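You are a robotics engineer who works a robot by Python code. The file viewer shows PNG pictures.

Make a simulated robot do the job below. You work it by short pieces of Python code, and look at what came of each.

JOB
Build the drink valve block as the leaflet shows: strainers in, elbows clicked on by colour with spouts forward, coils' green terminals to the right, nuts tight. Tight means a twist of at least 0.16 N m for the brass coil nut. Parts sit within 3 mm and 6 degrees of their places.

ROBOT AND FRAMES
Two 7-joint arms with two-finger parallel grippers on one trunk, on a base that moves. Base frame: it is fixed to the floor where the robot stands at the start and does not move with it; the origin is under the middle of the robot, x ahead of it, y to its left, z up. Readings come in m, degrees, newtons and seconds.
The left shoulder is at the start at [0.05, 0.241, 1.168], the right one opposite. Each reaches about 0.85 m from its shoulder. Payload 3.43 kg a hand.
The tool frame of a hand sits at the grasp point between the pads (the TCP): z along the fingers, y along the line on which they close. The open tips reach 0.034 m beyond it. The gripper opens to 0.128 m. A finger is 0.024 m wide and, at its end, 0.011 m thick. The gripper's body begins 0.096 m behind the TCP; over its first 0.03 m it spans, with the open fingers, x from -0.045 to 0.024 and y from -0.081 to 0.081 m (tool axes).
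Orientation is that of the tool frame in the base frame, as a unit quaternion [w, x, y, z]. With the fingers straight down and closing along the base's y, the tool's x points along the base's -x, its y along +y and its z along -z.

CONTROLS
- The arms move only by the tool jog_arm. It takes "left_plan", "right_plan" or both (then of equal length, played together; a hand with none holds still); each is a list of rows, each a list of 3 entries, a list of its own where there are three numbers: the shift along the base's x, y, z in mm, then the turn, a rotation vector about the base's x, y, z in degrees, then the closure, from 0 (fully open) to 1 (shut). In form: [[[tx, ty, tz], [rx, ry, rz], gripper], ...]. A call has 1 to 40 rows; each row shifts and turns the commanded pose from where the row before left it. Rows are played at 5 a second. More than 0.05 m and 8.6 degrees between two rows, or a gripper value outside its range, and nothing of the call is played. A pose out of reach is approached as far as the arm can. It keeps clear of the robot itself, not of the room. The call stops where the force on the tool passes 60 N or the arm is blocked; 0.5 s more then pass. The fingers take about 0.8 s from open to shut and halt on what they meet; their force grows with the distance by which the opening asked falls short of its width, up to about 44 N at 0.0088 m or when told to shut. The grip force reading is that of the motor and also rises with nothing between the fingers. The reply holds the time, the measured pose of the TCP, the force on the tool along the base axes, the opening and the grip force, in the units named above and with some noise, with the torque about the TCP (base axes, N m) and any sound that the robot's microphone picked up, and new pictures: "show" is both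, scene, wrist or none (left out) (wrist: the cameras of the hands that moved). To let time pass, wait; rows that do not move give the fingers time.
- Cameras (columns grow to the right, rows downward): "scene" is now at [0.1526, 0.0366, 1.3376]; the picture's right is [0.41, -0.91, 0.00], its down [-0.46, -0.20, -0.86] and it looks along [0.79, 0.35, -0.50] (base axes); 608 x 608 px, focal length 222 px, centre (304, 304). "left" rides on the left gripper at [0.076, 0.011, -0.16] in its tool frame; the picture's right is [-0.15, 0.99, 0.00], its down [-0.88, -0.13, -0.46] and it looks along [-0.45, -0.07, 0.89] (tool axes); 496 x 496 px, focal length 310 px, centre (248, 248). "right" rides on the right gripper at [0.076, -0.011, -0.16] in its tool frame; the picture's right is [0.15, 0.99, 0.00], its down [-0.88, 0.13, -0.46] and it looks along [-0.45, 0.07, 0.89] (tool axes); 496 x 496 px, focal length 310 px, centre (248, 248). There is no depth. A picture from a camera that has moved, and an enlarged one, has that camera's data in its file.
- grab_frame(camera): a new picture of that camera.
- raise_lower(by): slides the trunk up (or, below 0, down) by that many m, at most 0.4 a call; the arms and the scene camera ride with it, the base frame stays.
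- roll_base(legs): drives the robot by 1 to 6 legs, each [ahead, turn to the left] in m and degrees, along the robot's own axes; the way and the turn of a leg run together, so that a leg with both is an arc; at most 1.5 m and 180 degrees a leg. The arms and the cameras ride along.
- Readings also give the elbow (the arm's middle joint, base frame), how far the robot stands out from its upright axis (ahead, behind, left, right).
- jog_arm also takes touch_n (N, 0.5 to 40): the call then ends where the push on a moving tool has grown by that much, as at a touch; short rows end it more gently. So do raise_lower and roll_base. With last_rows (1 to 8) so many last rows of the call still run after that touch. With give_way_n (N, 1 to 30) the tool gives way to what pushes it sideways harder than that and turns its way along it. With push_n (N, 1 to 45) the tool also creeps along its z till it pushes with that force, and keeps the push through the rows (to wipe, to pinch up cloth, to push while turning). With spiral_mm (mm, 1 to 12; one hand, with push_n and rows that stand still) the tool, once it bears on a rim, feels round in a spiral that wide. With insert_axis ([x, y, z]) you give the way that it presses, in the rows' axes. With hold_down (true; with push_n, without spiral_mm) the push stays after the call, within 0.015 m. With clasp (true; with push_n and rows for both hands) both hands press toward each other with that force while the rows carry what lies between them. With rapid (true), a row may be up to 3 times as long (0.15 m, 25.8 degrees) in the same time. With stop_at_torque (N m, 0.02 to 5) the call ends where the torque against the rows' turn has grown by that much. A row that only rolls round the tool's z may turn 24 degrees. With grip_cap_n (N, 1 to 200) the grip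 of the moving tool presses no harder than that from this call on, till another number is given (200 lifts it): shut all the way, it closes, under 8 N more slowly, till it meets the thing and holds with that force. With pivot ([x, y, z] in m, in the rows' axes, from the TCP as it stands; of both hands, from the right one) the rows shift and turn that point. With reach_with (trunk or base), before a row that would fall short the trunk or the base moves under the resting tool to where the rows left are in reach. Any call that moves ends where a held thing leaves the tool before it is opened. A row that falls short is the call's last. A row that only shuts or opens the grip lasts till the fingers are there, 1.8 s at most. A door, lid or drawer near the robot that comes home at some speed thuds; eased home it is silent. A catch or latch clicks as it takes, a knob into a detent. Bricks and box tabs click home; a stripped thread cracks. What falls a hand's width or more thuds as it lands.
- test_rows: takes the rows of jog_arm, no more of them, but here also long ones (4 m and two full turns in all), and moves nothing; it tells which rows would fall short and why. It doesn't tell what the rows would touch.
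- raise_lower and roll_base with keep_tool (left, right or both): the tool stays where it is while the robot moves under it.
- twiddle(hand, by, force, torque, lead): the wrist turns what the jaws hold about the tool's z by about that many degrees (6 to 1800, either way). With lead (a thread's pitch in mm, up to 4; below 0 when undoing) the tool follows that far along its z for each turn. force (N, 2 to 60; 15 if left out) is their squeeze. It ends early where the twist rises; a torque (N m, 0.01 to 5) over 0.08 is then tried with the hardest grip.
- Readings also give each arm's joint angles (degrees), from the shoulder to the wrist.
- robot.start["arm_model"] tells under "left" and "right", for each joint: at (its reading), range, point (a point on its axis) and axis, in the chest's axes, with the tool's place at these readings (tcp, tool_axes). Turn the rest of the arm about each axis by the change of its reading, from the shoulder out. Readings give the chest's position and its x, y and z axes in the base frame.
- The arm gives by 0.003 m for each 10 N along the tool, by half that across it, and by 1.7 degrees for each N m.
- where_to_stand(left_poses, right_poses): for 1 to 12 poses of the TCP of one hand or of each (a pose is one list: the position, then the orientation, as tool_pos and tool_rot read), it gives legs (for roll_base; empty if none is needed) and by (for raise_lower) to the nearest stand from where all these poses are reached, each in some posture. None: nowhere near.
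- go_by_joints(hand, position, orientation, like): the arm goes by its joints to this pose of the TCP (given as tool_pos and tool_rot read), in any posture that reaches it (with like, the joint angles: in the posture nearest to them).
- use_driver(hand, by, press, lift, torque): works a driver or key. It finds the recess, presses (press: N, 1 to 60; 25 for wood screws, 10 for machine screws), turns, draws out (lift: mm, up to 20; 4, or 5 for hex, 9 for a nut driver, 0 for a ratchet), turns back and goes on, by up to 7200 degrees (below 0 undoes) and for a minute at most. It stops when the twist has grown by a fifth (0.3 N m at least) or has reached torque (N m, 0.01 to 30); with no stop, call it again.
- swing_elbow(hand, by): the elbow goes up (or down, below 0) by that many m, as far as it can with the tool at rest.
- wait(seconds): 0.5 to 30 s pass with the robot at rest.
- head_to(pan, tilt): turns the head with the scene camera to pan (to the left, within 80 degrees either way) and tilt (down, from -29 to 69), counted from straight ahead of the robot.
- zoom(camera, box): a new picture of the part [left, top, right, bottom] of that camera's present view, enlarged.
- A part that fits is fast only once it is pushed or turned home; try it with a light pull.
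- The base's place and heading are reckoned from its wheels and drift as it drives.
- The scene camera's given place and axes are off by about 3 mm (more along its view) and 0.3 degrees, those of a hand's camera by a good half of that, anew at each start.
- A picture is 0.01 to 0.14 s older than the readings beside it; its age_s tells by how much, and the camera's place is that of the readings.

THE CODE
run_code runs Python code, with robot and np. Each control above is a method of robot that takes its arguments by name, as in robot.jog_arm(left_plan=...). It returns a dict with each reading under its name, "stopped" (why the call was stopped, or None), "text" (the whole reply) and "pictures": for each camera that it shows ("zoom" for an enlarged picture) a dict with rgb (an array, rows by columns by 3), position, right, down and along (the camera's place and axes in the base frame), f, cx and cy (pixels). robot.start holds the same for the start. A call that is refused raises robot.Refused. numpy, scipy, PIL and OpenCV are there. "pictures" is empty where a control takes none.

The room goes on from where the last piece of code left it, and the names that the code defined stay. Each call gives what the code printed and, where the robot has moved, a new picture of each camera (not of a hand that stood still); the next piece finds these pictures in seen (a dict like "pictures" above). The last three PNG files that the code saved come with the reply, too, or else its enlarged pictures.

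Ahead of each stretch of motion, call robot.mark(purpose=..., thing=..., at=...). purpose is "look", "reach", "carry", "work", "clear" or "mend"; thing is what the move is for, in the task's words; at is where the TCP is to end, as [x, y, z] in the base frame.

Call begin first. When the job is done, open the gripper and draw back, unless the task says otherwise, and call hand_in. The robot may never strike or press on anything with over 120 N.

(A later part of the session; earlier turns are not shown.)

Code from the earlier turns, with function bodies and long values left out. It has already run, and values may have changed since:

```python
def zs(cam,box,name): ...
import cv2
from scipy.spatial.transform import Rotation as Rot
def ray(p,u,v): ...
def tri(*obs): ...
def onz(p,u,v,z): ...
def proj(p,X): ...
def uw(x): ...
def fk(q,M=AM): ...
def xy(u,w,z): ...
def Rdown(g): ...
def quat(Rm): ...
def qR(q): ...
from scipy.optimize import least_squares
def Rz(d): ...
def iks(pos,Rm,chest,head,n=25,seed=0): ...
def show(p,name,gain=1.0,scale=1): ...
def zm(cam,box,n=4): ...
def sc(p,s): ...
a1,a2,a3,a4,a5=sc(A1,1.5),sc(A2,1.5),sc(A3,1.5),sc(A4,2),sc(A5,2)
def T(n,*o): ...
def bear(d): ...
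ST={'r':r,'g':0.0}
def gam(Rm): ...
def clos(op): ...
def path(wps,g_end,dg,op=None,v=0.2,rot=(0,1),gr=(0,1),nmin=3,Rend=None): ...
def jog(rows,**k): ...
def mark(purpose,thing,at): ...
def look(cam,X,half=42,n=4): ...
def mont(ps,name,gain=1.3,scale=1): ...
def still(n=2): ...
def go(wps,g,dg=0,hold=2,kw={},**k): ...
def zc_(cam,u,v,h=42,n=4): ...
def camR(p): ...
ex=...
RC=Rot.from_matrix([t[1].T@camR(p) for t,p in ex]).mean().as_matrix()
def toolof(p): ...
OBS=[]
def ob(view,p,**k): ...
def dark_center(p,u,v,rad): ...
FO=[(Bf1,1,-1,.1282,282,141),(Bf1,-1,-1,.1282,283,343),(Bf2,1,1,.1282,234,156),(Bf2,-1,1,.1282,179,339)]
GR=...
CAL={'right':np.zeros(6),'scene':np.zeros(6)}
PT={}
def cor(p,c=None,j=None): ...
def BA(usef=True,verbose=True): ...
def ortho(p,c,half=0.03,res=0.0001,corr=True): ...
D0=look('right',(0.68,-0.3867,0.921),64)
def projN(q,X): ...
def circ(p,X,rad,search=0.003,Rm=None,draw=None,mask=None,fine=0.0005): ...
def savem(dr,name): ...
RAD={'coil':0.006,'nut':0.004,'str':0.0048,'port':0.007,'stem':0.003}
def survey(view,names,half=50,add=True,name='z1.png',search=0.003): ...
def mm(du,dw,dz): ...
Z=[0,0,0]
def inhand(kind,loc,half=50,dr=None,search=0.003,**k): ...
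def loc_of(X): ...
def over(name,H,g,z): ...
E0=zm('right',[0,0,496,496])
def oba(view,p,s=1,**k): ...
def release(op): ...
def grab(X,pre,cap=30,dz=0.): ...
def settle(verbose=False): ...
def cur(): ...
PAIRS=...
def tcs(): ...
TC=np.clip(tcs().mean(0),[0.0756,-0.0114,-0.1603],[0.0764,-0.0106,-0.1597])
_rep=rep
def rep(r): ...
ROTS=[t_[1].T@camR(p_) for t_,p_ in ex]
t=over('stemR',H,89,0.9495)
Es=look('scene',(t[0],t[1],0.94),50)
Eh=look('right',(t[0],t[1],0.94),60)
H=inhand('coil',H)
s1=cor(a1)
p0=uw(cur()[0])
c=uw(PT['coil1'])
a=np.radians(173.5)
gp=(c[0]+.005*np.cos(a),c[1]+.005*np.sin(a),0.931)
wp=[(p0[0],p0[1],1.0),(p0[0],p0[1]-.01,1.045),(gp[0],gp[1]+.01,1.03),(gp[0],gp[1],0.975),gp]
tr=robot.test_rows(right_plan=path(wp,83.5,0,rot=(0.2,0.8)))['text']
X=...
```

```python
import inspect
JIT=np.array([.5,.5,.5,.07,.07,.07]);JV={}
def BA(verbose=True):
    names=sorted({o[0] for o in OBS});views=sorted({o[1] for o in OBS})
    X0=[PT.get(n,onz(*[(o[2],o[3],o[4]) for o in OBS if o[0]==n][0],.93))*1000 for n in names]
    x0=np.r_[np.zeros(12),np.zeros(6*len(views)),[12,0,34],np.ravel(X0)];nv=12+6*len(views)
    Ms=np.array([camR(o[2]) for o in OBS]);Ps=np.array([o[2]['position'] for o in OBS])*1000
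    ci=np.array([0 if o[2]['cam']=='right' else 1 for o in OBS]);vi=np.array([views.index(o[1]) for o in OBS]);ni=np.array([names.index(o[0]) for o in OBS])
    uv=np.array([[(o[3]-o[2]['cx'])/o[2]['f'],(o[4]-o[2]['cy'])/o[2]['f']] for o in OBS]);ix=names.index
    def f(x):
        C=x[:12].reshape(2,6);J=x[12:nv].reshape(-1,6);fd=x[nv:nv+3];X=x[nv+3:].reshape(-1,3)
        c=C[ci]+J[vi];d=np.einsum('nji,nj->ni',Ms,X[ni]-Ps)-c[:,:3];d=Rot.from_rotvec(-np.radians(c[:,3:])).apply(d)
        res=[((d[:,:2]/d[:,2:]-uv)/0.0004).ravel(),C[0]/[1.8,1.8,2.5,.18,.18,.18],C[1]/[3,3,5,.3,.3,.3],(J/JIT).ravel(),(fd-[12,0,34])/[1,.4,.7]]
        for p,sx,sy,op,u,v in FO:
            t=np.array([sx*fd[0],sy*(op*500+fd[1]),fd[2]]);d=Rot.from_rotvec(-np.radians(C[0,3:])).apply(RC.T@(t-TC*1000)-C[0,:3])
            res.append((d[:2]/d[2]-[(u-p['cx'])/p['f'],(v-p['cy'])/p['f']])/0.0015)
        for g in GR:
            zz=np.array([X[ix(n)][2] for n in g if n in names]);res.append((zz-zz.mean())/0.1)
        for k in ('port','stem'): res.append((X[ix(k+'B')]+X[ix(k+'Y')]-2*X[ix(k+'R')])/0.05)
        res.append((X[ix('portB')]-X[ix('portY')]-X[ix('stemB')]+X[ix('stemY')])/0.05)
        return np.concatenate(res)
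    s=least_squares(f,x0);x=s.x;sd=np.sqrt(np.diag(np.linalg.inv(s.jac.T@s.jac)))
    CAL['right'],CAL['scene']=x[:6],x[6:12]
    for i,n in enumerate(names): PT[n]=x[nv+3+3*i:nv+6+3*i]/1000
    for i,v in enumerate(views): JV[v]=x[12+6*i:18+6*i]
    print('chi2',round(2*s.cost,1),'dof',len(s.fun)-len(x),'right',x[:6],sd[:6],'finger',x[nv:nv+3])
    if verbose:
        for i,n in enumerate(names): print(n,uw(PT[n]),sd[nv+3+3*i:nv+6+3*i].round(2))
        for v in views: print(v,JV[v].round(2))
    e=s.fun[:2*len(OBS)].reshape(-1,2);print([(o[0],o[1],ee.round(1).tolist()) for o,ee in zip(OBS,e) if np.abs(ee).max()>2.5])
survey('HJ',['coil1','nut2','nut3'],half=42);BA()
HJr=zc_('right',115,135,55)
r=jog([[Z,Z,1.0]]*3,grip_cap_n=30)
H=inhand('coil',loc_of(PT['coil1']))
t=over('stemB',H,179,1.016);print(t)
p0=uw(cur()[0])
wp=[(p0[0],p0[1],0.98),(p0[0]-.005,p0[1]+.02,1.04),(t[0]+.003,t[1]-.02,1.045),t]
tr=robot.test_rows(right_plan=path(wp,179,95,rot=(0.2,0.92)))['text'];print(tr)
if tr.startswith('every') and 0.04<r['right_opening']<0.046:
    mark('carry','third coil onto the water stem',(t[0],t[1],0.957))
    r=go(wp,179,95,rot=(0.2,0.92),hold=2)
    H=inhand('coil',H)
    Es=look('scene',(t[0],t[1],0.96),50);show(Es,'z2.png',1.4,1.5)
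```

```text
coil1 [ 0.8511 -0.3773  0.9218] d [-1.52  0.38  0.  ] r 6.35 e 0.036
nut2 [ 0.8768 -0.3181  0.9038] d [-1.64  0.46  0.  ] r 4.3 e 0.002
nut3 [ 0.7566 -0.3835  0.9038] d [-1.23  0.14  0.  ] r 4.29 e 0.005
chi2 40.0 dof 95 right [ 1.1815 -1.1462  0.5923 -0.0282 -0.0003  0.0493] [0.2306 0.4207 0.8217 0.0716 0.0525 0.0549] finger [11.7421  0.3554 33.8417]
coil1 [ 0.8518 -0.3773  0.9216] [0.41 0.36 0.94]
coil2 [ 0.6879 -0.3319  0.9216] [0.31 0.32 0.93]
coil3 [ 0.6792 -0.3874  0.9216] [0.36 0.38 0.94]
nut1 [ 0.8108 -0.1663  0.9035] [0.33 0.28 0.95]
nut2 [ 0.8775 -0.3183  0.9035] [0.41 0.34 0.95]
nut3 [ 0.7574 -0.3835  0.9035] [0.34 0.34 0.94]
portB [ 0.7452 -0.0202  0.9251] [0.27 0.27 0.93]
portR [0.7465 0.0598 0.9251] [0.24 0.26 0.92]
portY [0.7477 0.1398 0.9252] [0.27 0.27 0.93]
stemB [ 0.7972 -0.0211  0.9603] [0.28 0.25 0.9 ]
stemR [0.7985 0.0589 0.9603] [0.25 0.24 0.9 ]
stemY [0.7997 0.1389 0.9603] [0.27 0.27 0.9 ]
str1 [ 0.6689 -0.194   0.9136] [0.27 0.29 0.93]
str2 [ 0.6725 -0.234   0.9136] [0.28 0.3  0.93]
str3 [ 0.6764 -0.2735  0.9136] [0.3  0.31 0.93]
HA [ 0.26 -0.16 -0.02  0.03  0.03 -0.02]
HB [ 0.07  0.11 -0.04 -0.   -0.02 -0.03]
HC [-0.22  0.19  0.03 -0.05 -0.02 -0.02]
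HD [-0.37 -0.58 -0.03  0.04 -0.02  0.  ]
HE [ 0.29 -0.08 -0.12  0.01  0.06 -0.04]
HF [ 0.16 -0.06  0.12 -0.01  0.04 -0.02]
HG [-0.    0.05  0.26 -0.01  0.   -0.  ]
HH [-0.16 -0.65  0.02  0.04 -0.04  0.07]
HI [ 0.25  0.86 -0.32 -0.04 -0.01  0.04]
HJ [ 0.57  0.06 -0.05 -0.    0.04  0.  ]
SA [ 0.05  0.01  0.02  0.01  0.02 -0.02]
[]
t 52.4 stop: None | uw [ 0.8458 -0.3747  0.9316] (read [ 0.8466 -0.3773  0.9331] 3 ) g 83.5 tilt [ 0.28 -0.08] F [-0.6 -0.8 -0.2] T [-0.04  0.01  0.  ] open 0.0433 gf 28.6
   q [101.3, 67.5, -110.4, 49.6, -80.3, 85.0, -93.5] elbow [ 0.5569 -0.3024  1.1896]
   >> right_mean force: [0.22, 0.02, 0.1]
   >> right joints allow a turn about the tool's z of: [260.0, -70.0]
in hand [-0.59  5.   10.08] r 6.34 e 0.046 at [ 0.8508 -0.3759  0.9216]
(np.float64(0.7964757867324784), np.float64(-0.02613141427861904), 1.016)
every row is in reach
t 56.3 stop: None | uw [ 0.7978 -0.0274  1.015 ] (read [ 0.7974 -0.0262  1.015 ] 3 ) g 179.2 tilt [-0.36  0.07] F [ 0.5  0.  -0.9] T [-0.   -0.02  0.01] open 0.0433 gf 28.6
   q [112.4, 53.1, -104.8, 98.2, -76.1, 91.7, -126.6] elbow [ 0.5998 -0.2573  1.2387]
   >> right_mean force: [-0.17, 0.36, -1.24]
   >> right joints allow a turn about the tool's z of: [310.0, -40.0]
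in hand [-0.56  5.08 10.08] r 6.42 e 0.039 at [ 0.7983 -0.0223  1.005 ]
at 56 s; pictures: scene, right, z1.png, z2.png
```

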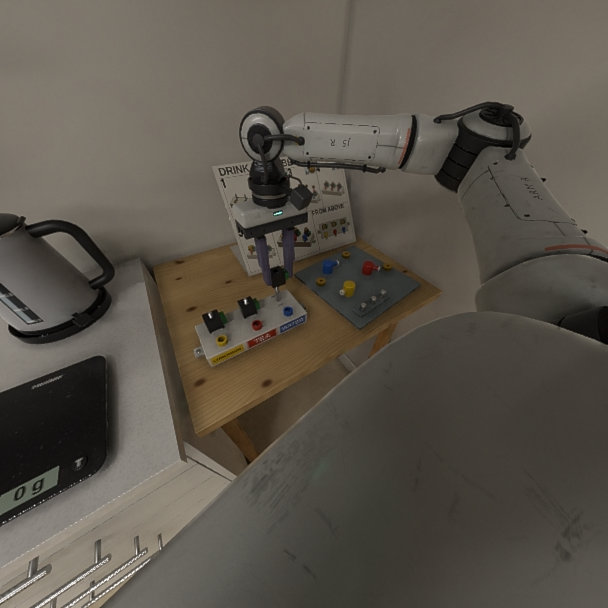

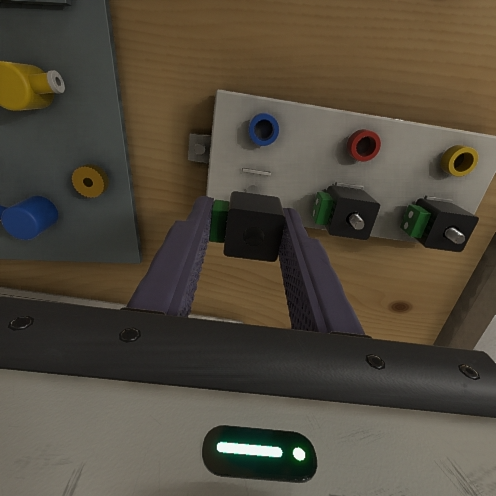

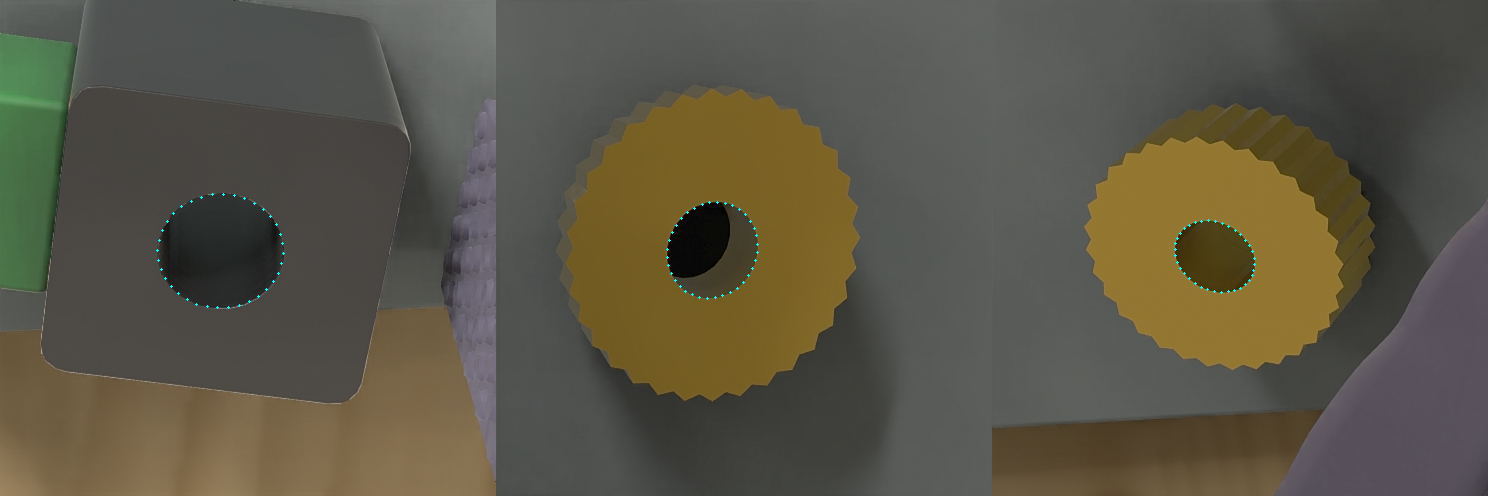

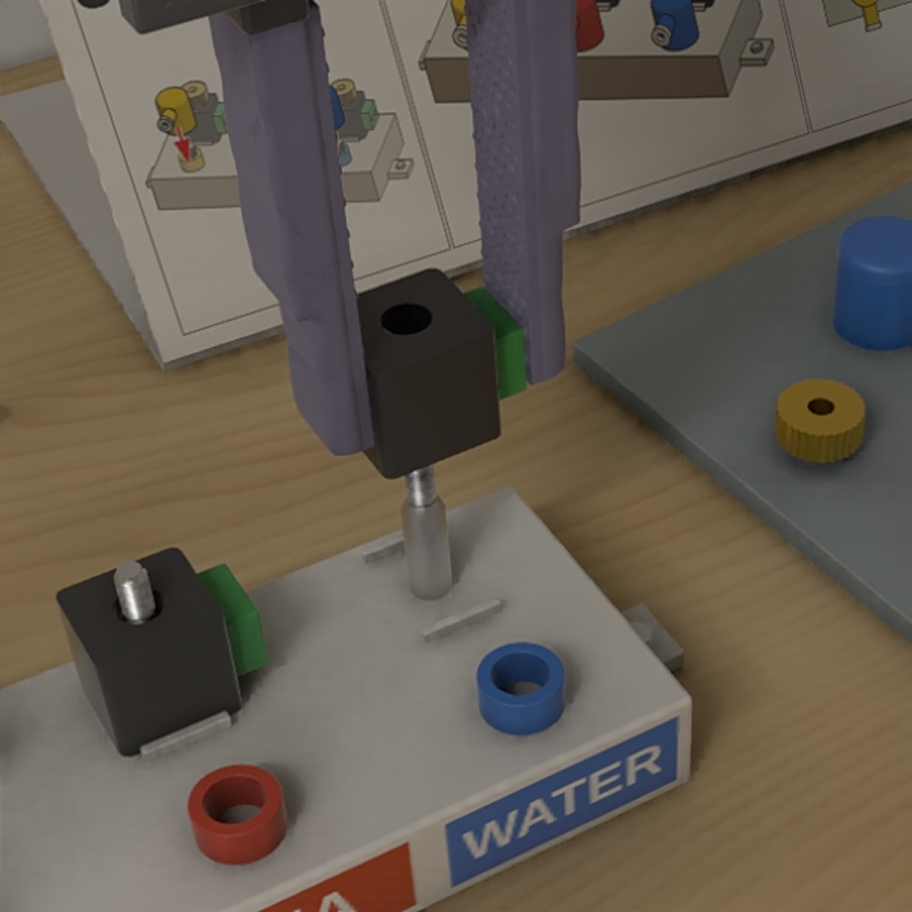

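```python
def fix(view,names,search=0.002,name='z3.png',verbose=False):
    survey(view,names,half=42,search=search,name=name);BA(verbose)
    p=[o[2] for o in OBS if o[1]==view][0];ST['pose']=toolof(cor(p,JV[view]));print('fixed pose',uw(cur()[0]),round(gam(cur()[1]),2),np.degrees(uw(cur()[1][:,2])[:2]).round(2))
fix('HK',['portB','portR','stemR','stemY','nut1'])
H=inhand('coil',H)
t=over('stemB',H,179,0.9545);print(t)
r=go([(t[0],t[1],1.003),(t[0],t[1],0.995),t],179,v=0.025,hold=0,rot=(0,0.3),kw=dict(touch_n=8))
Es=look('scene',(t[0],t[1],0.94),50);show(Es,'z2.png',1.4,1.5)
Eh=look('right',(t[0],t[1],0.94),60);show(Eh,'z1.png',1.6,1.5)
H=inhand('coil',H)
```

```text
portB [ 0.7463 -0.0203  0.9251] d [ 1.12 -0.09  0.  ] r 7.53 e 0.045
portR [0.7474 0.0597 0.9251] d [ 0.92 -0.13  0.  ] r 7.61 e 0.027
stemR [0.7993 0.0587 0.9603] d [ 0.9  -0.22  0.  ] r 3.05 e 0.025
stemY [0.8007 0.1386 0.9603] d [ 0.93 -0.33  0.  ] r 3.13 e 0.035
nut1 [ 0.8115 -0.166   0.9035] d [0.71 0.4  0.  ] r 4.27 e 0.002
chi2 46.4 dof 105 right [ 1.2299 -1.171   0.2526 -0.0351 -0.0038  0.0271] [0.2176 0.4026 0.7983 0.0622 0.0492 0.0498] finger [11.7648  0.454  33.8778]
[]
fixed pose [ 0.797  -0.0275  1.0153] 179.23 [-0.39  0.05]
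in hand [-0.53  5.12 10.08] r 6.43 e 0.04 at [ 0.7983 -0.0223  1.005 ]
(np.float64(0.7967561551247065), np.float64(-0.02635660803169049), 0.9545)
t 59.5 stop: None | uw [ 0.7977 -0.0262  0.957 ] (read [ 0.7969 -0.0258  0.9571] 3 ) g 178.8 tilt [ 0.07 -0.04] F [-3.7 -1.7  4.2] T [0.09 0.07 0.03] open 0.0433 gf 28.3
   q [106.1, 53.9, -106.6, 100.4, -81.3, 84.9, -125.0] elbow [ 0.6048 -0.2542  1.2156]
   >> right joints allow a turn about the tool's z of: [300.0, -40.0]
in hand [-0.61  5.07 10.08] r 6.35 e 0.029 at [ 0.7985 -0.0211  0.9469]
at 60 s; pictures: scene, right, z2.png, z1.png
```

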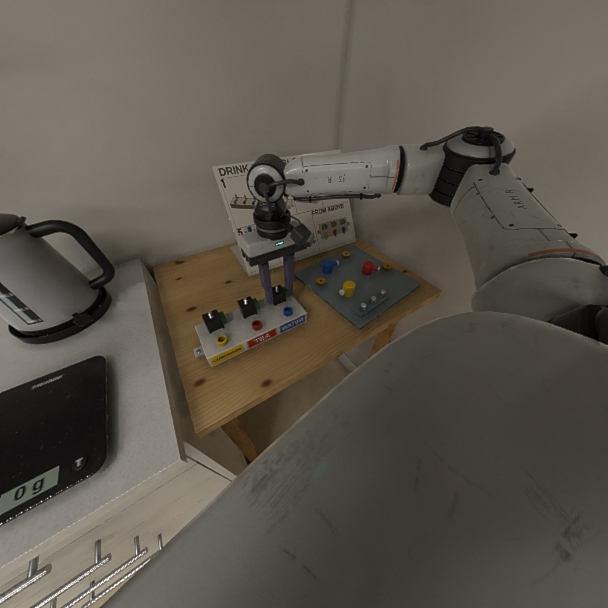

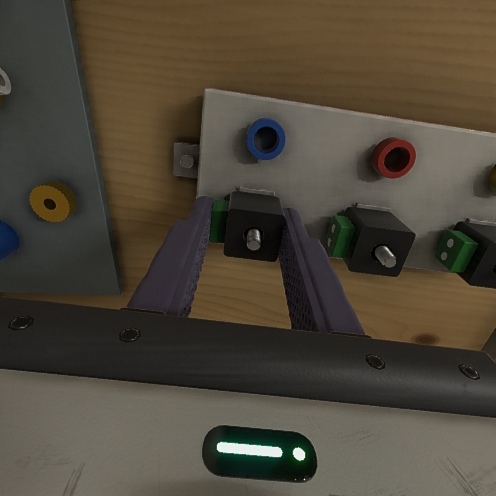

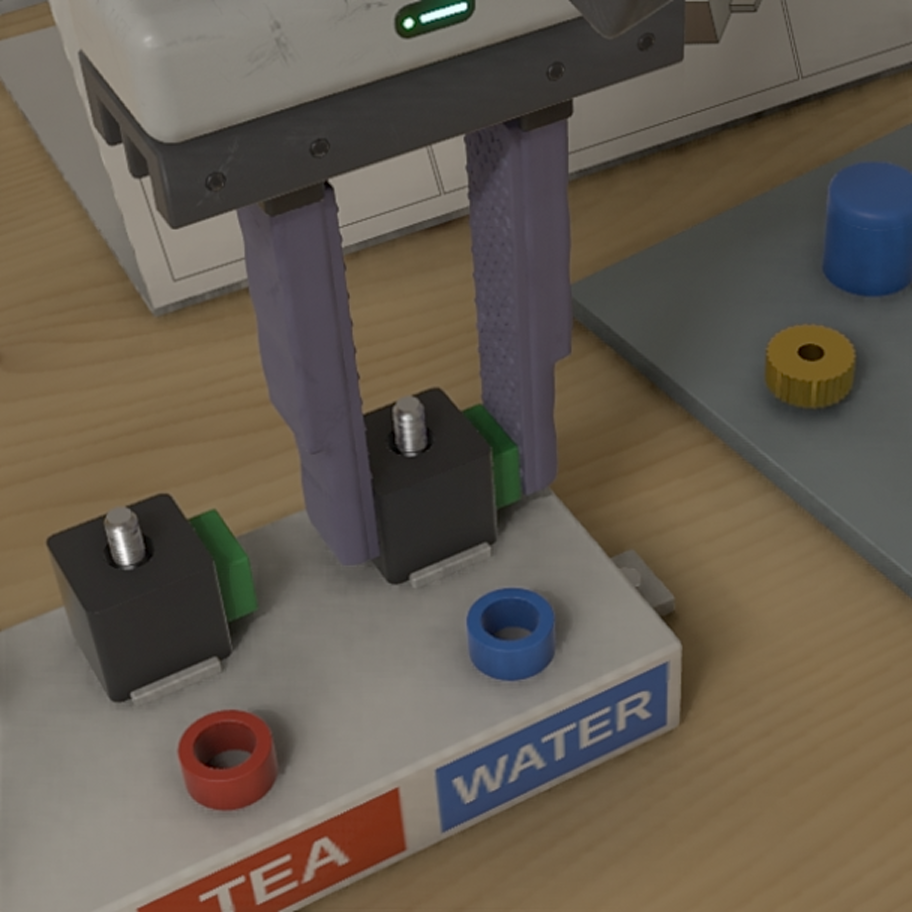

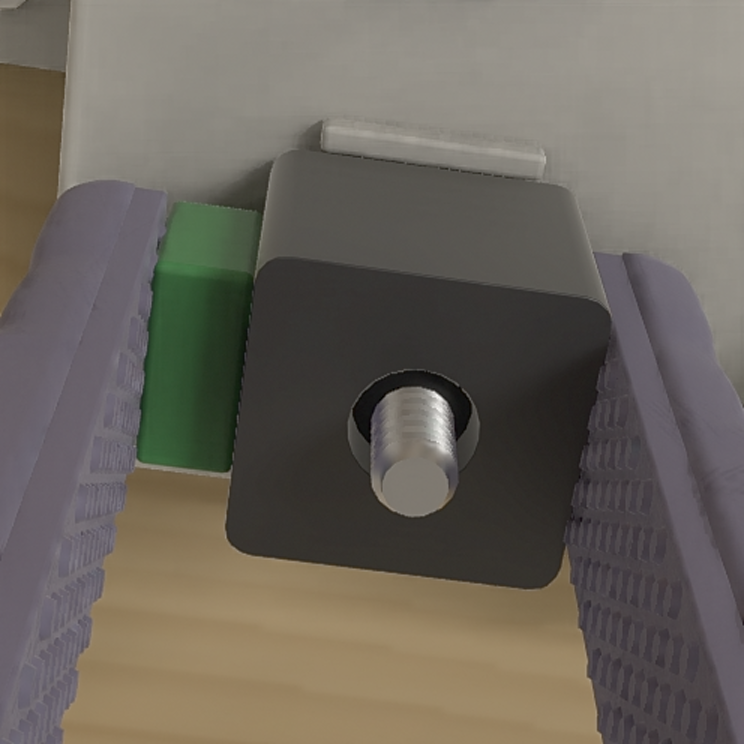

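```python
fix('HL',['portB','portR','stemB','stemR','nut1'])
def unroll(p,c,rad,z0,z1,res=0.00005):
    q=cor(p);d=q['position']-c;a0=np.arctan2(d[1],d[0]);a=a0+np.arange(-1.3,1.3,res/rad);z=np.arange(z1,z0,-res)
    X=np.stack(np.broadcast_arrays(c[0]+rad*np.cos(a)[None],c[1]+rad*np.sin(a)[None],z[:,None]),-1);uv=(projN(q,X)-.5).astype(np.float32)
    return cv2.remap(q['rgb'].astype(np.float32),uv[...,0],uv[...,1],cv2.INTER_CUBIC).clip(0,255)
pn=look('right',uw(PT['nut1']),42);Xn=circ(pn,PT['nut1'],0.0043)[0];print('outer',circ(pn,Xn,0.0137,search=0,fine=0.0008)[1])
ps=look('right',uw(PT['stemR']),42,8);Xs=circ(ps,PT['stemR'],0.003,search=0.002)[0]
sn=look('scene',uw(PT['nut1']),40);Xq=circ(sn,PT['nut1'],0.0042)[0]
u1=unroll(pn,Xn,0.0137,Xn[2]-0.022,Xn[2]+0.003);u2=unroll(ps,Xs,0.004,Xs[2]-0.022,Xs[2]+0.003);u3=unroll(sn,Xq,0.0137,Xn[2]-0.022,Xn[2]+0.003)
show({'rgb':np.hstack([u1,u2,u3])},'z1.png',1.6)
mont([pn,ps],'z2.png',1.5,1.5)
```

```text
portB [ 0.746  -0.0204  0.9251] d [ 0.68 -0.08  0.  ] r 7.54 e 0.04
portR [0.7471 0.0595 0.9251] d [ 0.49 -0.29  0.  ] r 7.62 e 0.03
stemB [ 0.7978 -0.0213  0.9602] d [ 0.45 -0.03  0.  ] r 3.04 e 0.025
stemR [0.799  0.0586 0.9603] d [ 0.39 -0.25  0.  ] r 3.03 e 0.019
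nut1 [ 0.8113 -0.166   0.9038] d [0.58 0.23 0.  ] r 4.27 e 0.001
chi2 50.2 dof 115 right [ 1.2375 -1.1701  0.0894 -0.0361 -0.0019  0.0277] [0.207  0.3943 0.7828 0.0575 0.0467 0.0486] finger [11.7751  0.5001 33.8888]
[]
fixed pose [ 0.7972 -0.0262  0.9573] 178.77 [ 0.05 -0.03]
outer 0.013741169158155434
at 60 s; pictures: z1.png, z2.png
```

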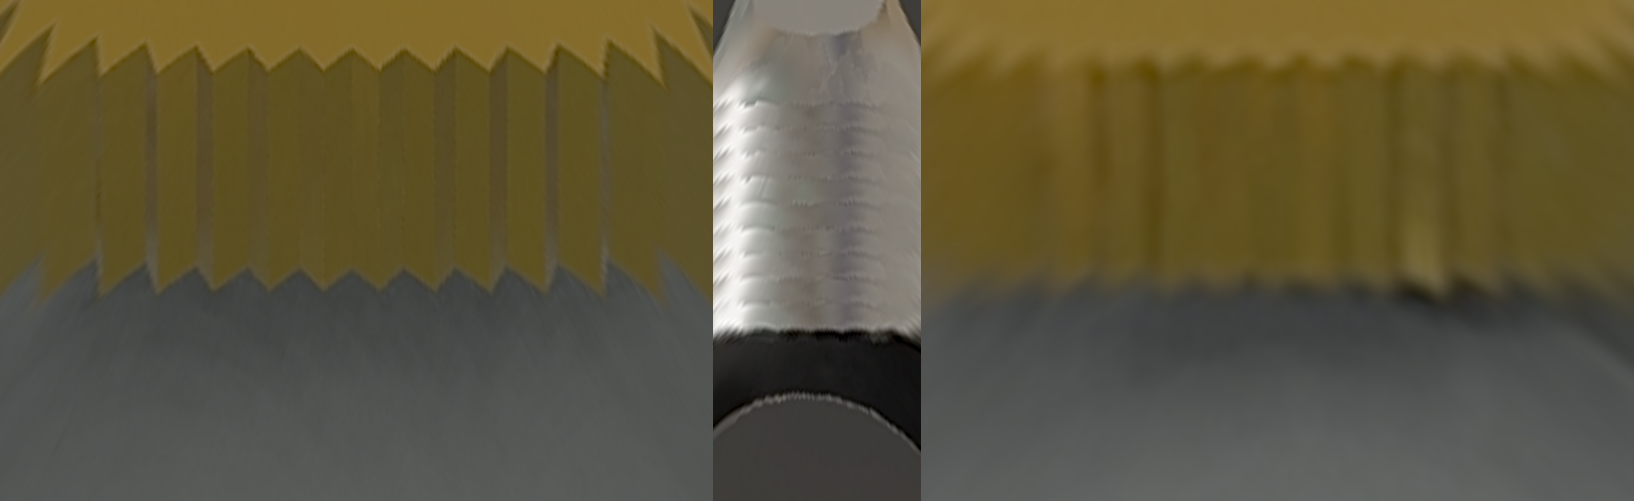

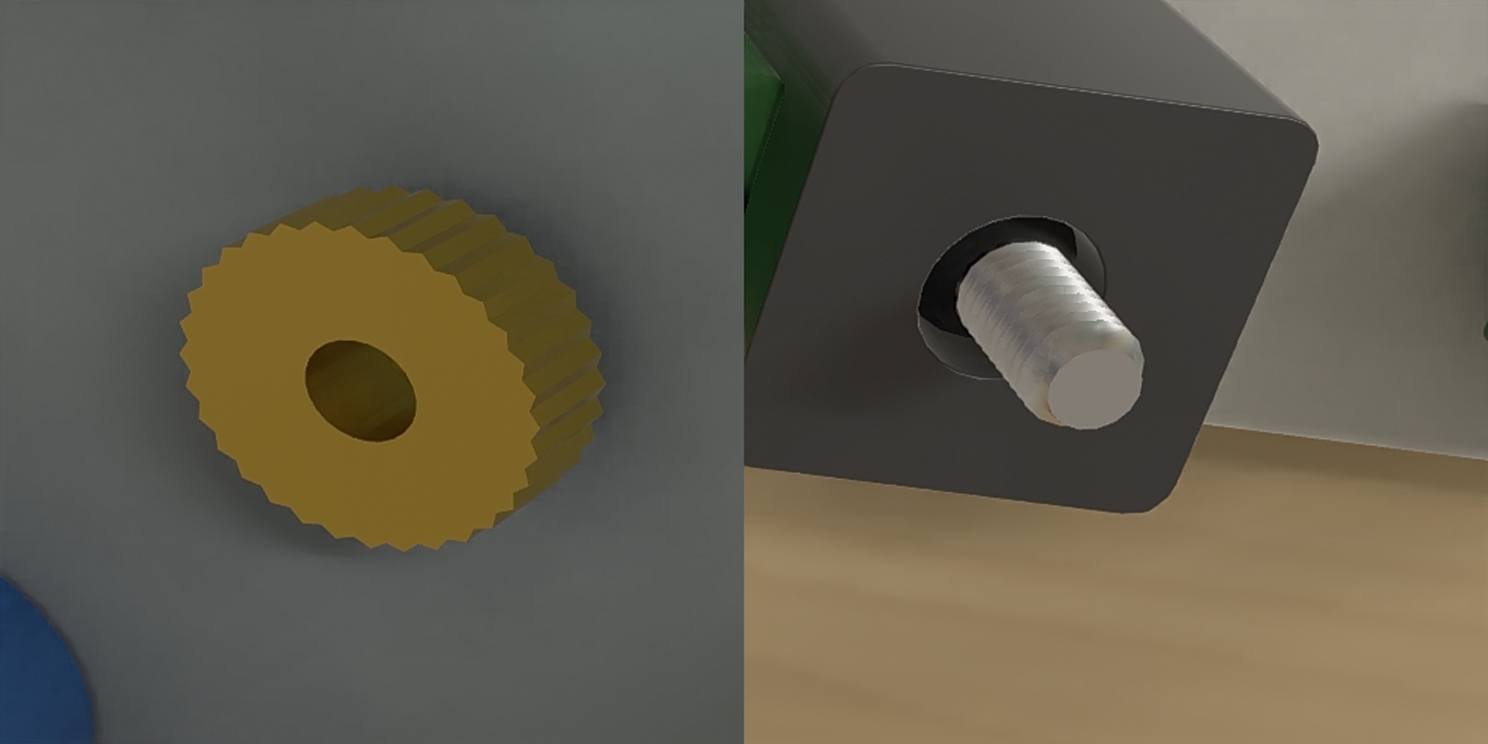

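```python
p0=uw(cur()[0])
mark('clear','third coil',(p0[0],p0[1],1.01))
jog(release(0.056))
c=uw(PT['nut1']);gp=(c[0],c[1],0.927)
mark('reach','first brass coil nut',(c[0],c[1],0.9255))
wp=[(p0[0],p0[1],1.0),(p0[0],p0[1]-.005,1.03),(gp[0],gp[1]+.005,1.02),(gp[0],gp[1],0.96),gp]
tr=robot.test_rows(right_plan=path(wp,165,0,rot=(0.25,0.8)))['text'];print(tr)
if tr.startswith('every'):
    r=go(wp,165,0,rot=(0.25,0.8),op=0.044,gr=(0.3,0.7),v=0.15)
    fix('HM',['nut1','portB']);print(cur()[1].T@(PT['nut1']-cur()[0]))
    Es=look('scene',gp,50);show(Es,'z2.png',1.4,1.5)
```

```text
t 60.7 stop: None | uw [ 0.7965 -0.0254  0.9572] (read [ 0.7969 -0.0257  0.9571] 3 ) g 178.7 tilt [0.17 0.03] F [-0.5 -1.  -0.5] T [ 0.01 -0.01  0.01] open 0.0564 gf 0.1
   q [106.2, 54.0, -106.6, 100.7, -81.4, 84.9, -124.8] elbow [ 0.6079 -0.2561  1.2159]
   >> right_mean force: [-0.26, 0.04, 0.52]
   >> right joints allow a turn about the tool's z of: [300.0, -40.0]
every row is in reach
t 63.7 stop: None | uw [ 0.8124 -0.1681  0.9228] (read [ 0.812  -0.1689  0.9242] 3 ) g 165.2 tilt [-0.09  0.03] F [-0.1 -0.3 -0.7] T [ 0.01 -0.03  0.  ] open 0.0443 gf 0.1
   q [103.2, 68.9, -108.1, 92.6, -85.5, 84.0, -133.6] elbow [ 0.5474 -0.3083  1.1905]
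   >> right_mean force: [0.03, 0.33, -0.19]
   >> right joints allow a turn about the tool's z of: [300.0, -40.0]
nut1 [ 0.8107 -0.1655  0.9039] d [-0.1   0.68  0.  ] r 4.27 e 0.021
portB [ 0.7435 -0.0197  0.9251] d [-1.97  0.6   0.  ] r 7.65 e 0.107
chi2 100.3 dof 119 right [ 1.2363 -1.0007  0.2812  0.0095 -0.0166  0.0693] [0.197  0.3923 0.7724 0.0566 0.0445 0.0475] finger [11.76    0.4489 33.8658]
[]
fixed pose [ 0.813  -0.1687  0.9219] 164.87 [-0.14  0.08]
[0.0029 0.0019 0.0178]
at 64 s; pictures: scene, right, z3.png, z2.png
```

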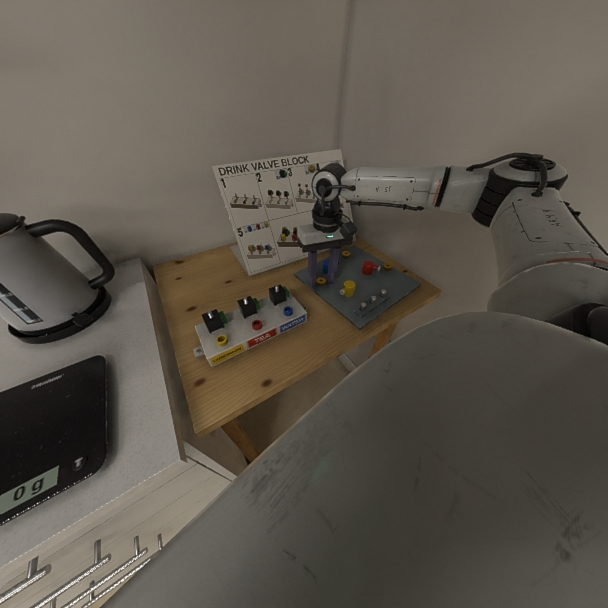

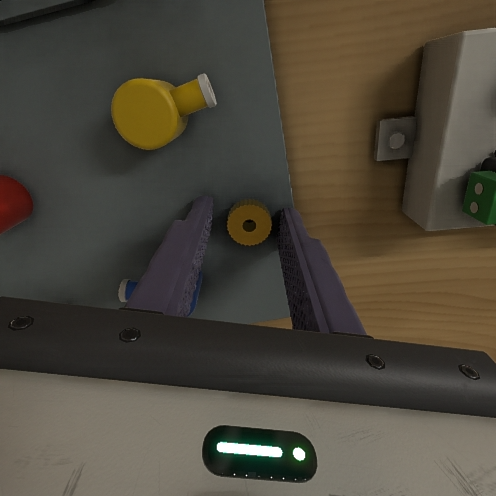

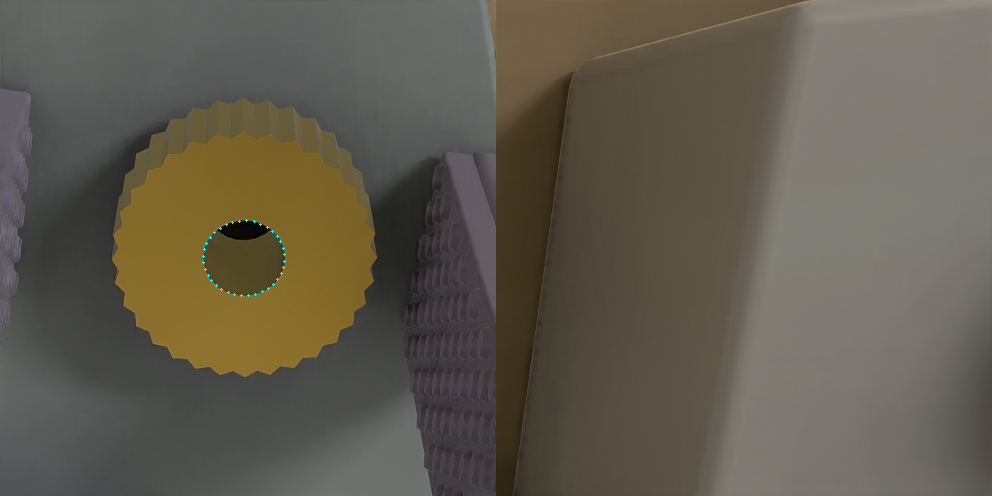

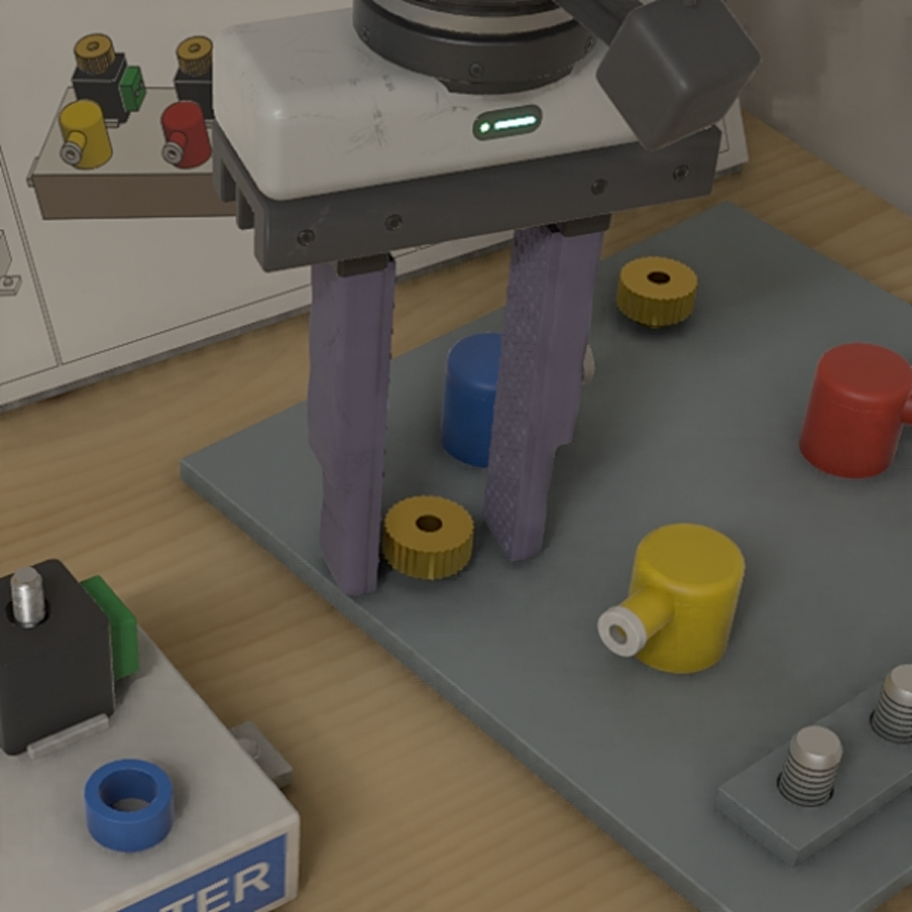

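```python
OBS[:]=[o for o in OBS if (o[0],o[1])!=('portB','HM')]
print(tcs().mean(0),tcs().std(0),len(PAIRS),np.degrees((Rot.from_matrix(ROTS).mean()*Rot.from_matrix(RC).inv()).as_rotvec()))
BA(False);p=[o[2] for o in OBS if o[1]=='HM'][0];ST['pose']=toolof(cor(p,JV['HM']));print(uw(cur()[0]),cur()[1].T@(PT['nut1']-cur()[0]))
def jog(rows,keep=False,**k):
    p0,R0=cur()
    for a,b,c in rows: p0=p0+np.array(a)/1000;R0=Rot.from_rotvec(np.radians(b)).as_matrix()@R0
    r=robot.jog_arm(right_plan=rows,**k);ST['g']=rows[-1][2];rep(r)
    pm=(cur()[0]+np.array(r['right_tool_pos']))/2;Rm=Rot.from_matrix([cur()[1],qR(r['right_tool_rot'])]).mean().as_matrix()
    if r['stopped'] or 'push_n' in k or 'give_way_n' in k: ST['pose']=(pm,Rm)
    else:
        print('   meas-pred mm',(uw(pm-p0)*1000).round(1))
        ST['pose']=(p0,R0) if keep else (0.4*p0+0.6*pm,Rot.from_matrix([R0,Rm]).mean(weights=[.4,.6]).as_matrix())
    return r
d=uw(PT['nut1']-cur()[0])*1000
r=jog([[mm(d[0]/2,d[1]/2,1),Z,clos(0.04)],[mm(d[0]/2,d[1]/2,1),Z,clos(0.036)],[Z,Z,1.0],[Z,Z,1.0]],grip_cap_n=30)
dr=[];H=inhand('nut',[0,0,cur()[0][2]-PT['nut1'][2]],dr=dr,half=42);savem(dr,'z1.png')
```

```text
[ 0.076  -0.0113 -0.1592] [0.001  0.0006 0.0007] 17 [ 0.0205 -0.0138 -0.0307]
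chi2 51.4 dof 117 right [ 1.197  -1.1633  0.0736 -0.0344  0.0026  0.0253] [0.2035 0.394  0.7773 0.0574 0.0464 0.0482] finger [11.7756  0.5056 33.8874]
[]
[ 0.8125 -0.1686  0.9228] [0.0023 0.002  0.0188]
t 65.3 stop: None | uw [ 0.81   -0.1654  0.9274] (read [ 0.8113 -0.1662  0.9272] 3 ) g 165.2 tilt [-0.05 -0.  ] F [ 0.3 -0.1  0.5] T [-0.02 -0.03 -0.02] open 0.0265 gf 29.3
   q [103.3, 68.9, -107.9, 93.3, -85.5, 84.3, -132.8] elbow [ 0.5482 -0.3064  1.1942]
   >> right_mean force: [0.05, 0.02, -0.26]
   >> right joints allow a turn about the tool's z of: [300.0, -40.0]
   meas-pred mm [-0.1  0.3  2.5]
in hand [-0.48 -0.   22.3 ] r 4.3 e 0.021 at [ 0.8104 -0.1655  0.9051]
at 65 s; pictures: scene, right, z1.png
```

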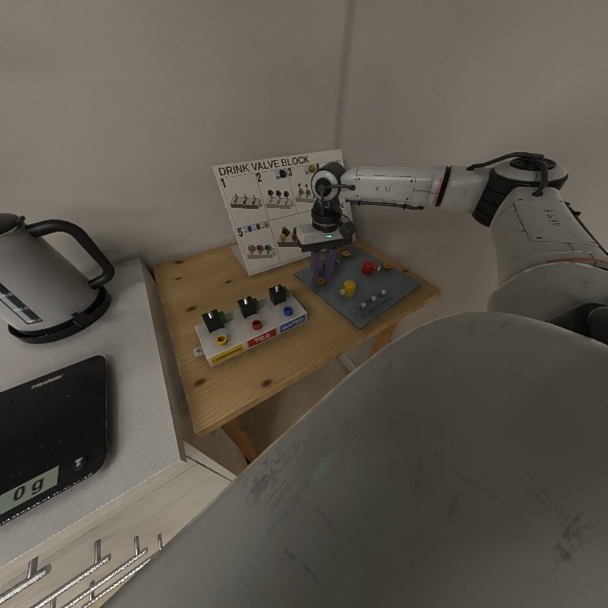

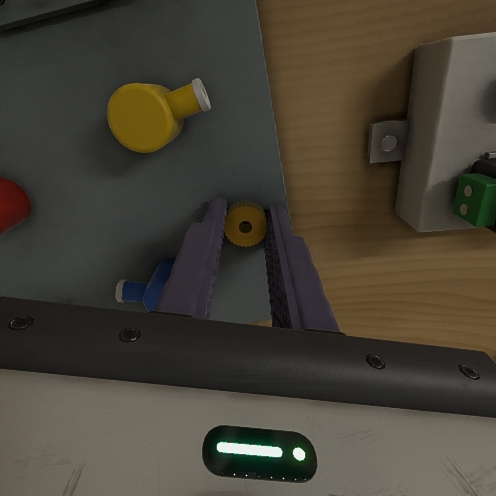

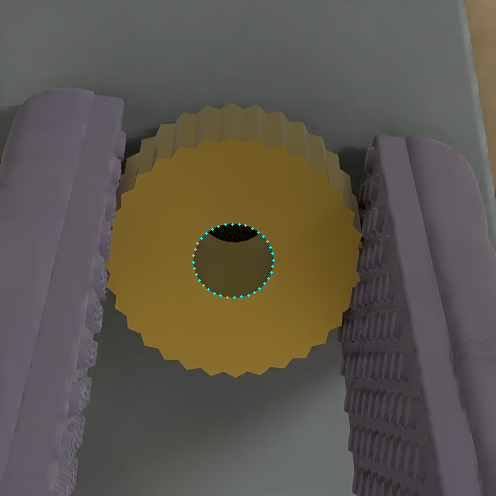

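```python
def visible(n,m=25):
    g=robot.grab_frame(camera='right')['pictures']['right'];u,v=proj(g,PT[n]);return m<u<496-m and m<v<300
t=over('stemY',H,170,1.008);print(t)
p0=uw(cur()[0])
wp=[(p0[0],p0[1],0.97),(p0[0],p0[1]+.01,1.045),(t[0],t[1]-.02,1.04),t]
tr=robot.test_rows(right_plan=path(wp,170,0,rot=(0.2,0.9)))['text'];print(tr)
if tr.startswith('every'):
    mark('carry','first brass coil nut onto the lemonade stem',(t[0],t[1],0.993))
    r=go(wp,170,0,rot=(0.2,0.9),hold=2,v=0.18)
    fix('HN',[n for n in ['portY','portR','stemR','stemB'] if visible(n)])
    H=inhand('nut',H,half=42)
    Es=look('scene',(t[0],t[1],0.96),45);show(Es,'z2.png',1.4,1.5)
```

```text
(np.float64(0.7994518146741639), np.float64(0.13909764605757427), 1.008)
every row is in reach
t 68.6 stop: None | uw [0.7998 0.1396 1.0077] (read [0.7989 0.1414 1.0081] 3 ) g 169.8 tilt [ 0.14 -0.13] F [ 0.2 -0.2  0.1] T [ 0.    0.02 -0.01] open 0.0265 gf 29.2
   q [108.3, 27.0, -101.9, 87.6, -73.8, 87.4, -102.3] elbow [ 0.6638 -0.1302  1.2575]
   >> right_mean force: [-0.37, 0.31, -0.47]
   >> right joints allow a turn about the tool's z of: [290.0, -70.0]
   meas-pred mm [-0.1  1.4 -0.1]
portY [0.7487 0.1384 0.9252] d [ 0.86 -1.6   0.  ] r 7.6 e 0.073
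portR [0.7473 0.0584 0.9252] d [ 0.63 -1.38  0.  ] r 7.5 e 0.033
stemR [0.7992 0.0577 0.9603] d [ 0.47 -1.22  0.  ] r 3.09 e 0.046
chi2 64.9 dof 123 right [ 1.252  -1.2091  0.0696 -0.0498 -0.0005  0.0432] [0.2003 0.3899 0.7701 0.055  0.0458 0.0467] finger [11.7762  0.4992 33.873 ]
[]
fixed pose [0.7992 0.1408 1.0083] 169.88 [ 0.12 -0.05]
in hand [-0.48  0.03 22.3 ] r 4.31 e 0.001 at [0.8003 0.1395 0.9854]
at 69 s; pictures: scene, right, z3.png, z2.png
```

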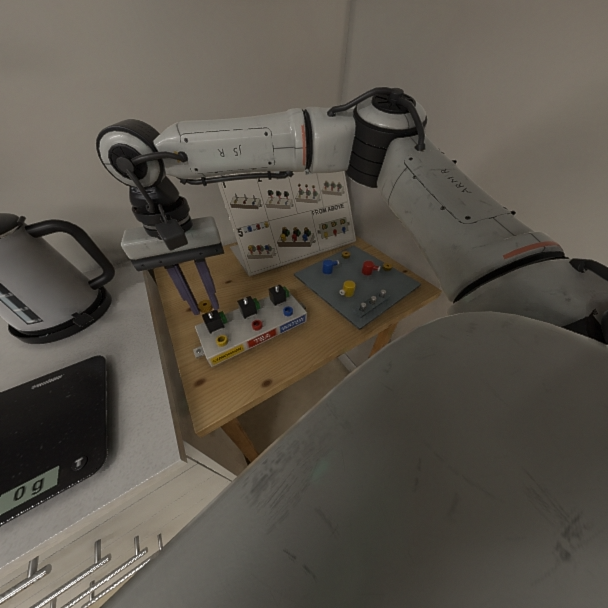

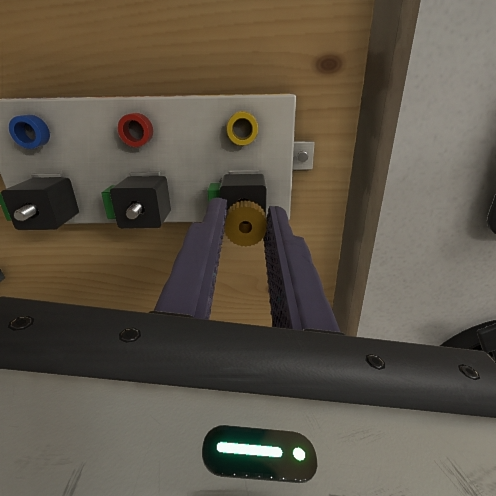

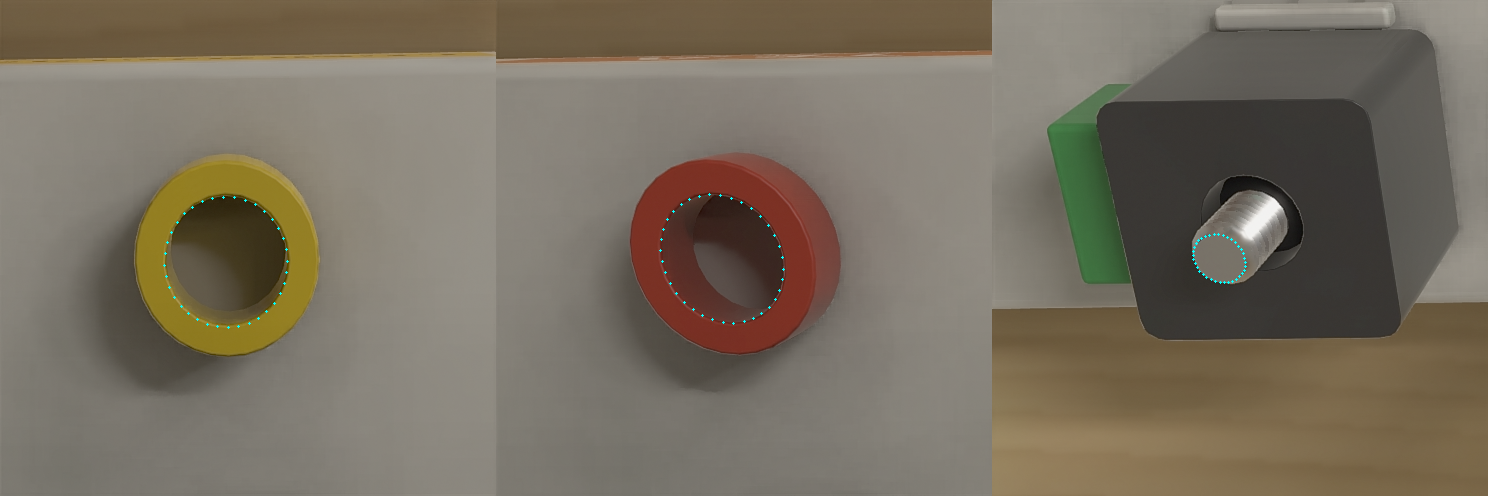

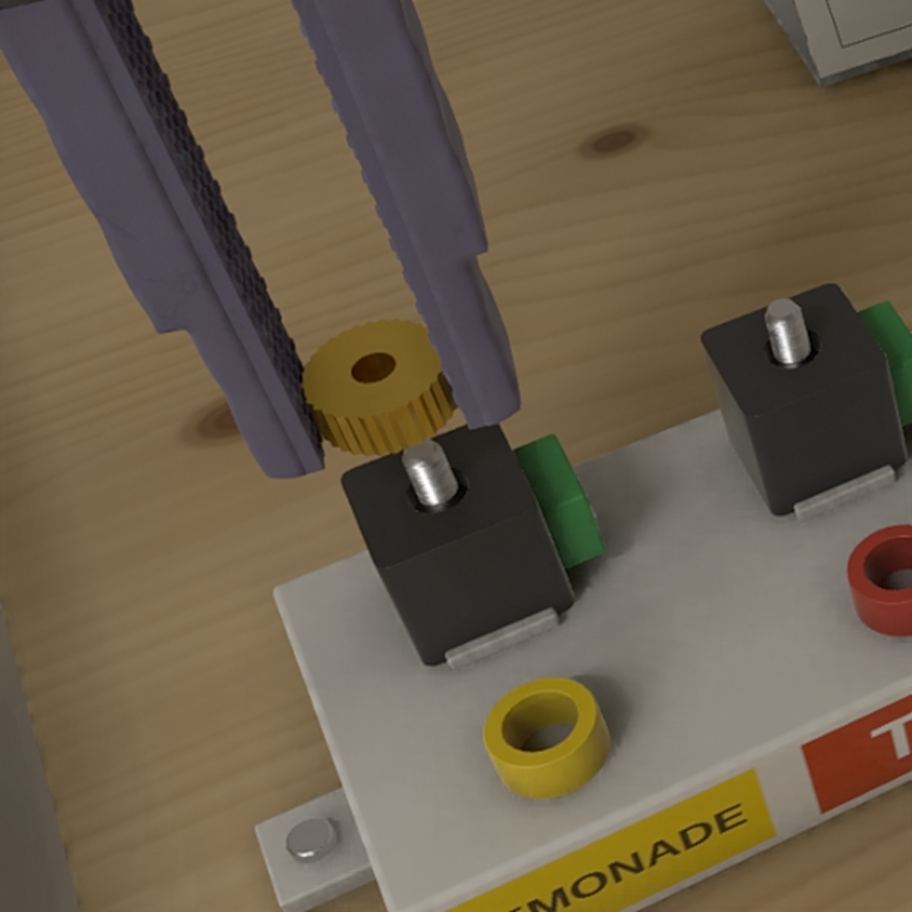

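```python
def quickfix(names,search=0.0025,name='z3.png',extra={}):
    dr=[];O=[]
    for n in names:
        if not visible(n): continue
        p=look('right',uw(PT[n]),42);k=[k for k in RAD if n.startswith(k)][0]
        X,rad,px,e=circ(p,PT[n],RAD[k],draw=dr,search=search);ok=abs(rad-RAD[k])<0.2 and e<0.085
        print('  ',n,'d',(uw(X-PT[n])*1000).round(2),'r',round(rad*1000,2),'e',round(e,3),ok)
        if ok:O.append((p,PT[n],np.array(px)))
    if not O: print('no fix');return False
    s=least_squares(lambda j:np.concatenate([(proj(cor(p,j=j),X)-px)/p['f']/0.0005 for p,X,px in O]+[j/JIT]),np.zeros(6))
    ST['pose']=toolof(cor(O[0][0],s.x));ST['j']=s.x
    print('   fixed pose',uw(cur()[0]),round(gam(cur()[1]),2),np.degrees(uw(cur()[1][:,2])[:2]).round(2),'chi2',round(2*s.cost,1))
    if name:savem(dr,name)
    return True
t=over('stemY',H,170,1.0025)
r=go([t],170,v=0.02,hold=1,nmin=2)
quickfix(['portY','portR','stemR']);print('target',t)
err=uw(cur()[0])[:2]-np.array(t[:2]);print(err)
if np.linalg.norm(err)<0.0011:
    t=over('stemY',H,170,0.988)
    r=go([(t[0],t[1],1.001),(t[0],t[1],0.999),t],170,v=0.008,hold=0,kw=dict(touch_n=4))
    quickfix(['portY','portR','stemR'])
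    H2=inhand('nut',H,half=42)
Es=look('scene',(t[0],t[1],0.96),45);show(Es,'z2.png',1.4,1.5)
Eh=look('right',(t[0],t[1],0.965),45);show(Eh,'z1.png',1.6,1.5)
```

```text
t 69.8 stop: None | uw [0.7987 0.1387 1.0022] (read [0.7987 0.1383 1.0032] 3 ) g 169.9 tilt [ 0.09 -0.1 ] F [-0.9 -0.   0.3] T [-0.01 -0.03  0.03] open 0.0265 gf 29.2
   q [107.8, 27.5, -102.2, 88.3, -74.3, 86.8, -102.2] elbow [ 0.6685 -0.1342  1.2488]
   >> right joints allow a turn about the tool's z of: [290.0, -70.0]
   meas-pred mm [-0.9 -0.4  0.2]
   portY d [0.17 0.4  0.  ] r 7.62 e 0.076 True
   portR d [-0.05  0.43  0.  ] r 7.5 e 0.041 True
   stemR d [-0.03  0.5   0.  ] r 3.06 e 0.036 True
   fixed pose [0.7986 0.1384 1.0024] 169.88 [ 0.09 -0.12] chi2 2.7
target (np.float64(0.7995961086477245), np.float64(0.13888632510378543), 1.0025)
[-0.001  -0.0005]
t 72.4 stop: stopped in row 10 (right hand): the force on the tool changed by as much as was asked; the commanded pose now lies on the row's line, as far along as the tool got | uw [0.7988 0.1381 0.991 ] (read [0.7997 0.1403 0.9926] 3 ) g 169.8 tilt [ 0.02 -0.12] F [ 0.  -0.3 -0.3] T [0.01 0.04 0.01] open 0.0265 gf 29.3
   q [106.7, 27.4, -102.6, 88.4, -75.2, 85.8, -102.1] elbow [ 0.6693 -0.1321  1.2438]
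   >> right joints allow a turn about the tool's z of: [290.0, -70.0]
   >> stopped in row 10 (right hand): the force on the tool changed by as much as was asked; the commanded pose now lies on the row's line, as far along as the tool got
   portY d [-0.49 -0.93  0.  ] r 7.62 e 0.074 True
   portR d [-0.81 -0.85  0.  ] r 7.51 e 0.033 True
   stemR d [-0.84 -0.82  0.  ] r 3.07 e 0.028 True
   fixed pose [0.7994 0.1391 0.9914] 169.88 [ 0.06 -0.07] chi2 7.9
in hand [-0.42  0.04 22.3 ] r 4.3 e 0.017 at [0.7993 0.1381 0.9687]
at 72 s; pictures: scene, right, z3.png, z2.png, z1.png
```

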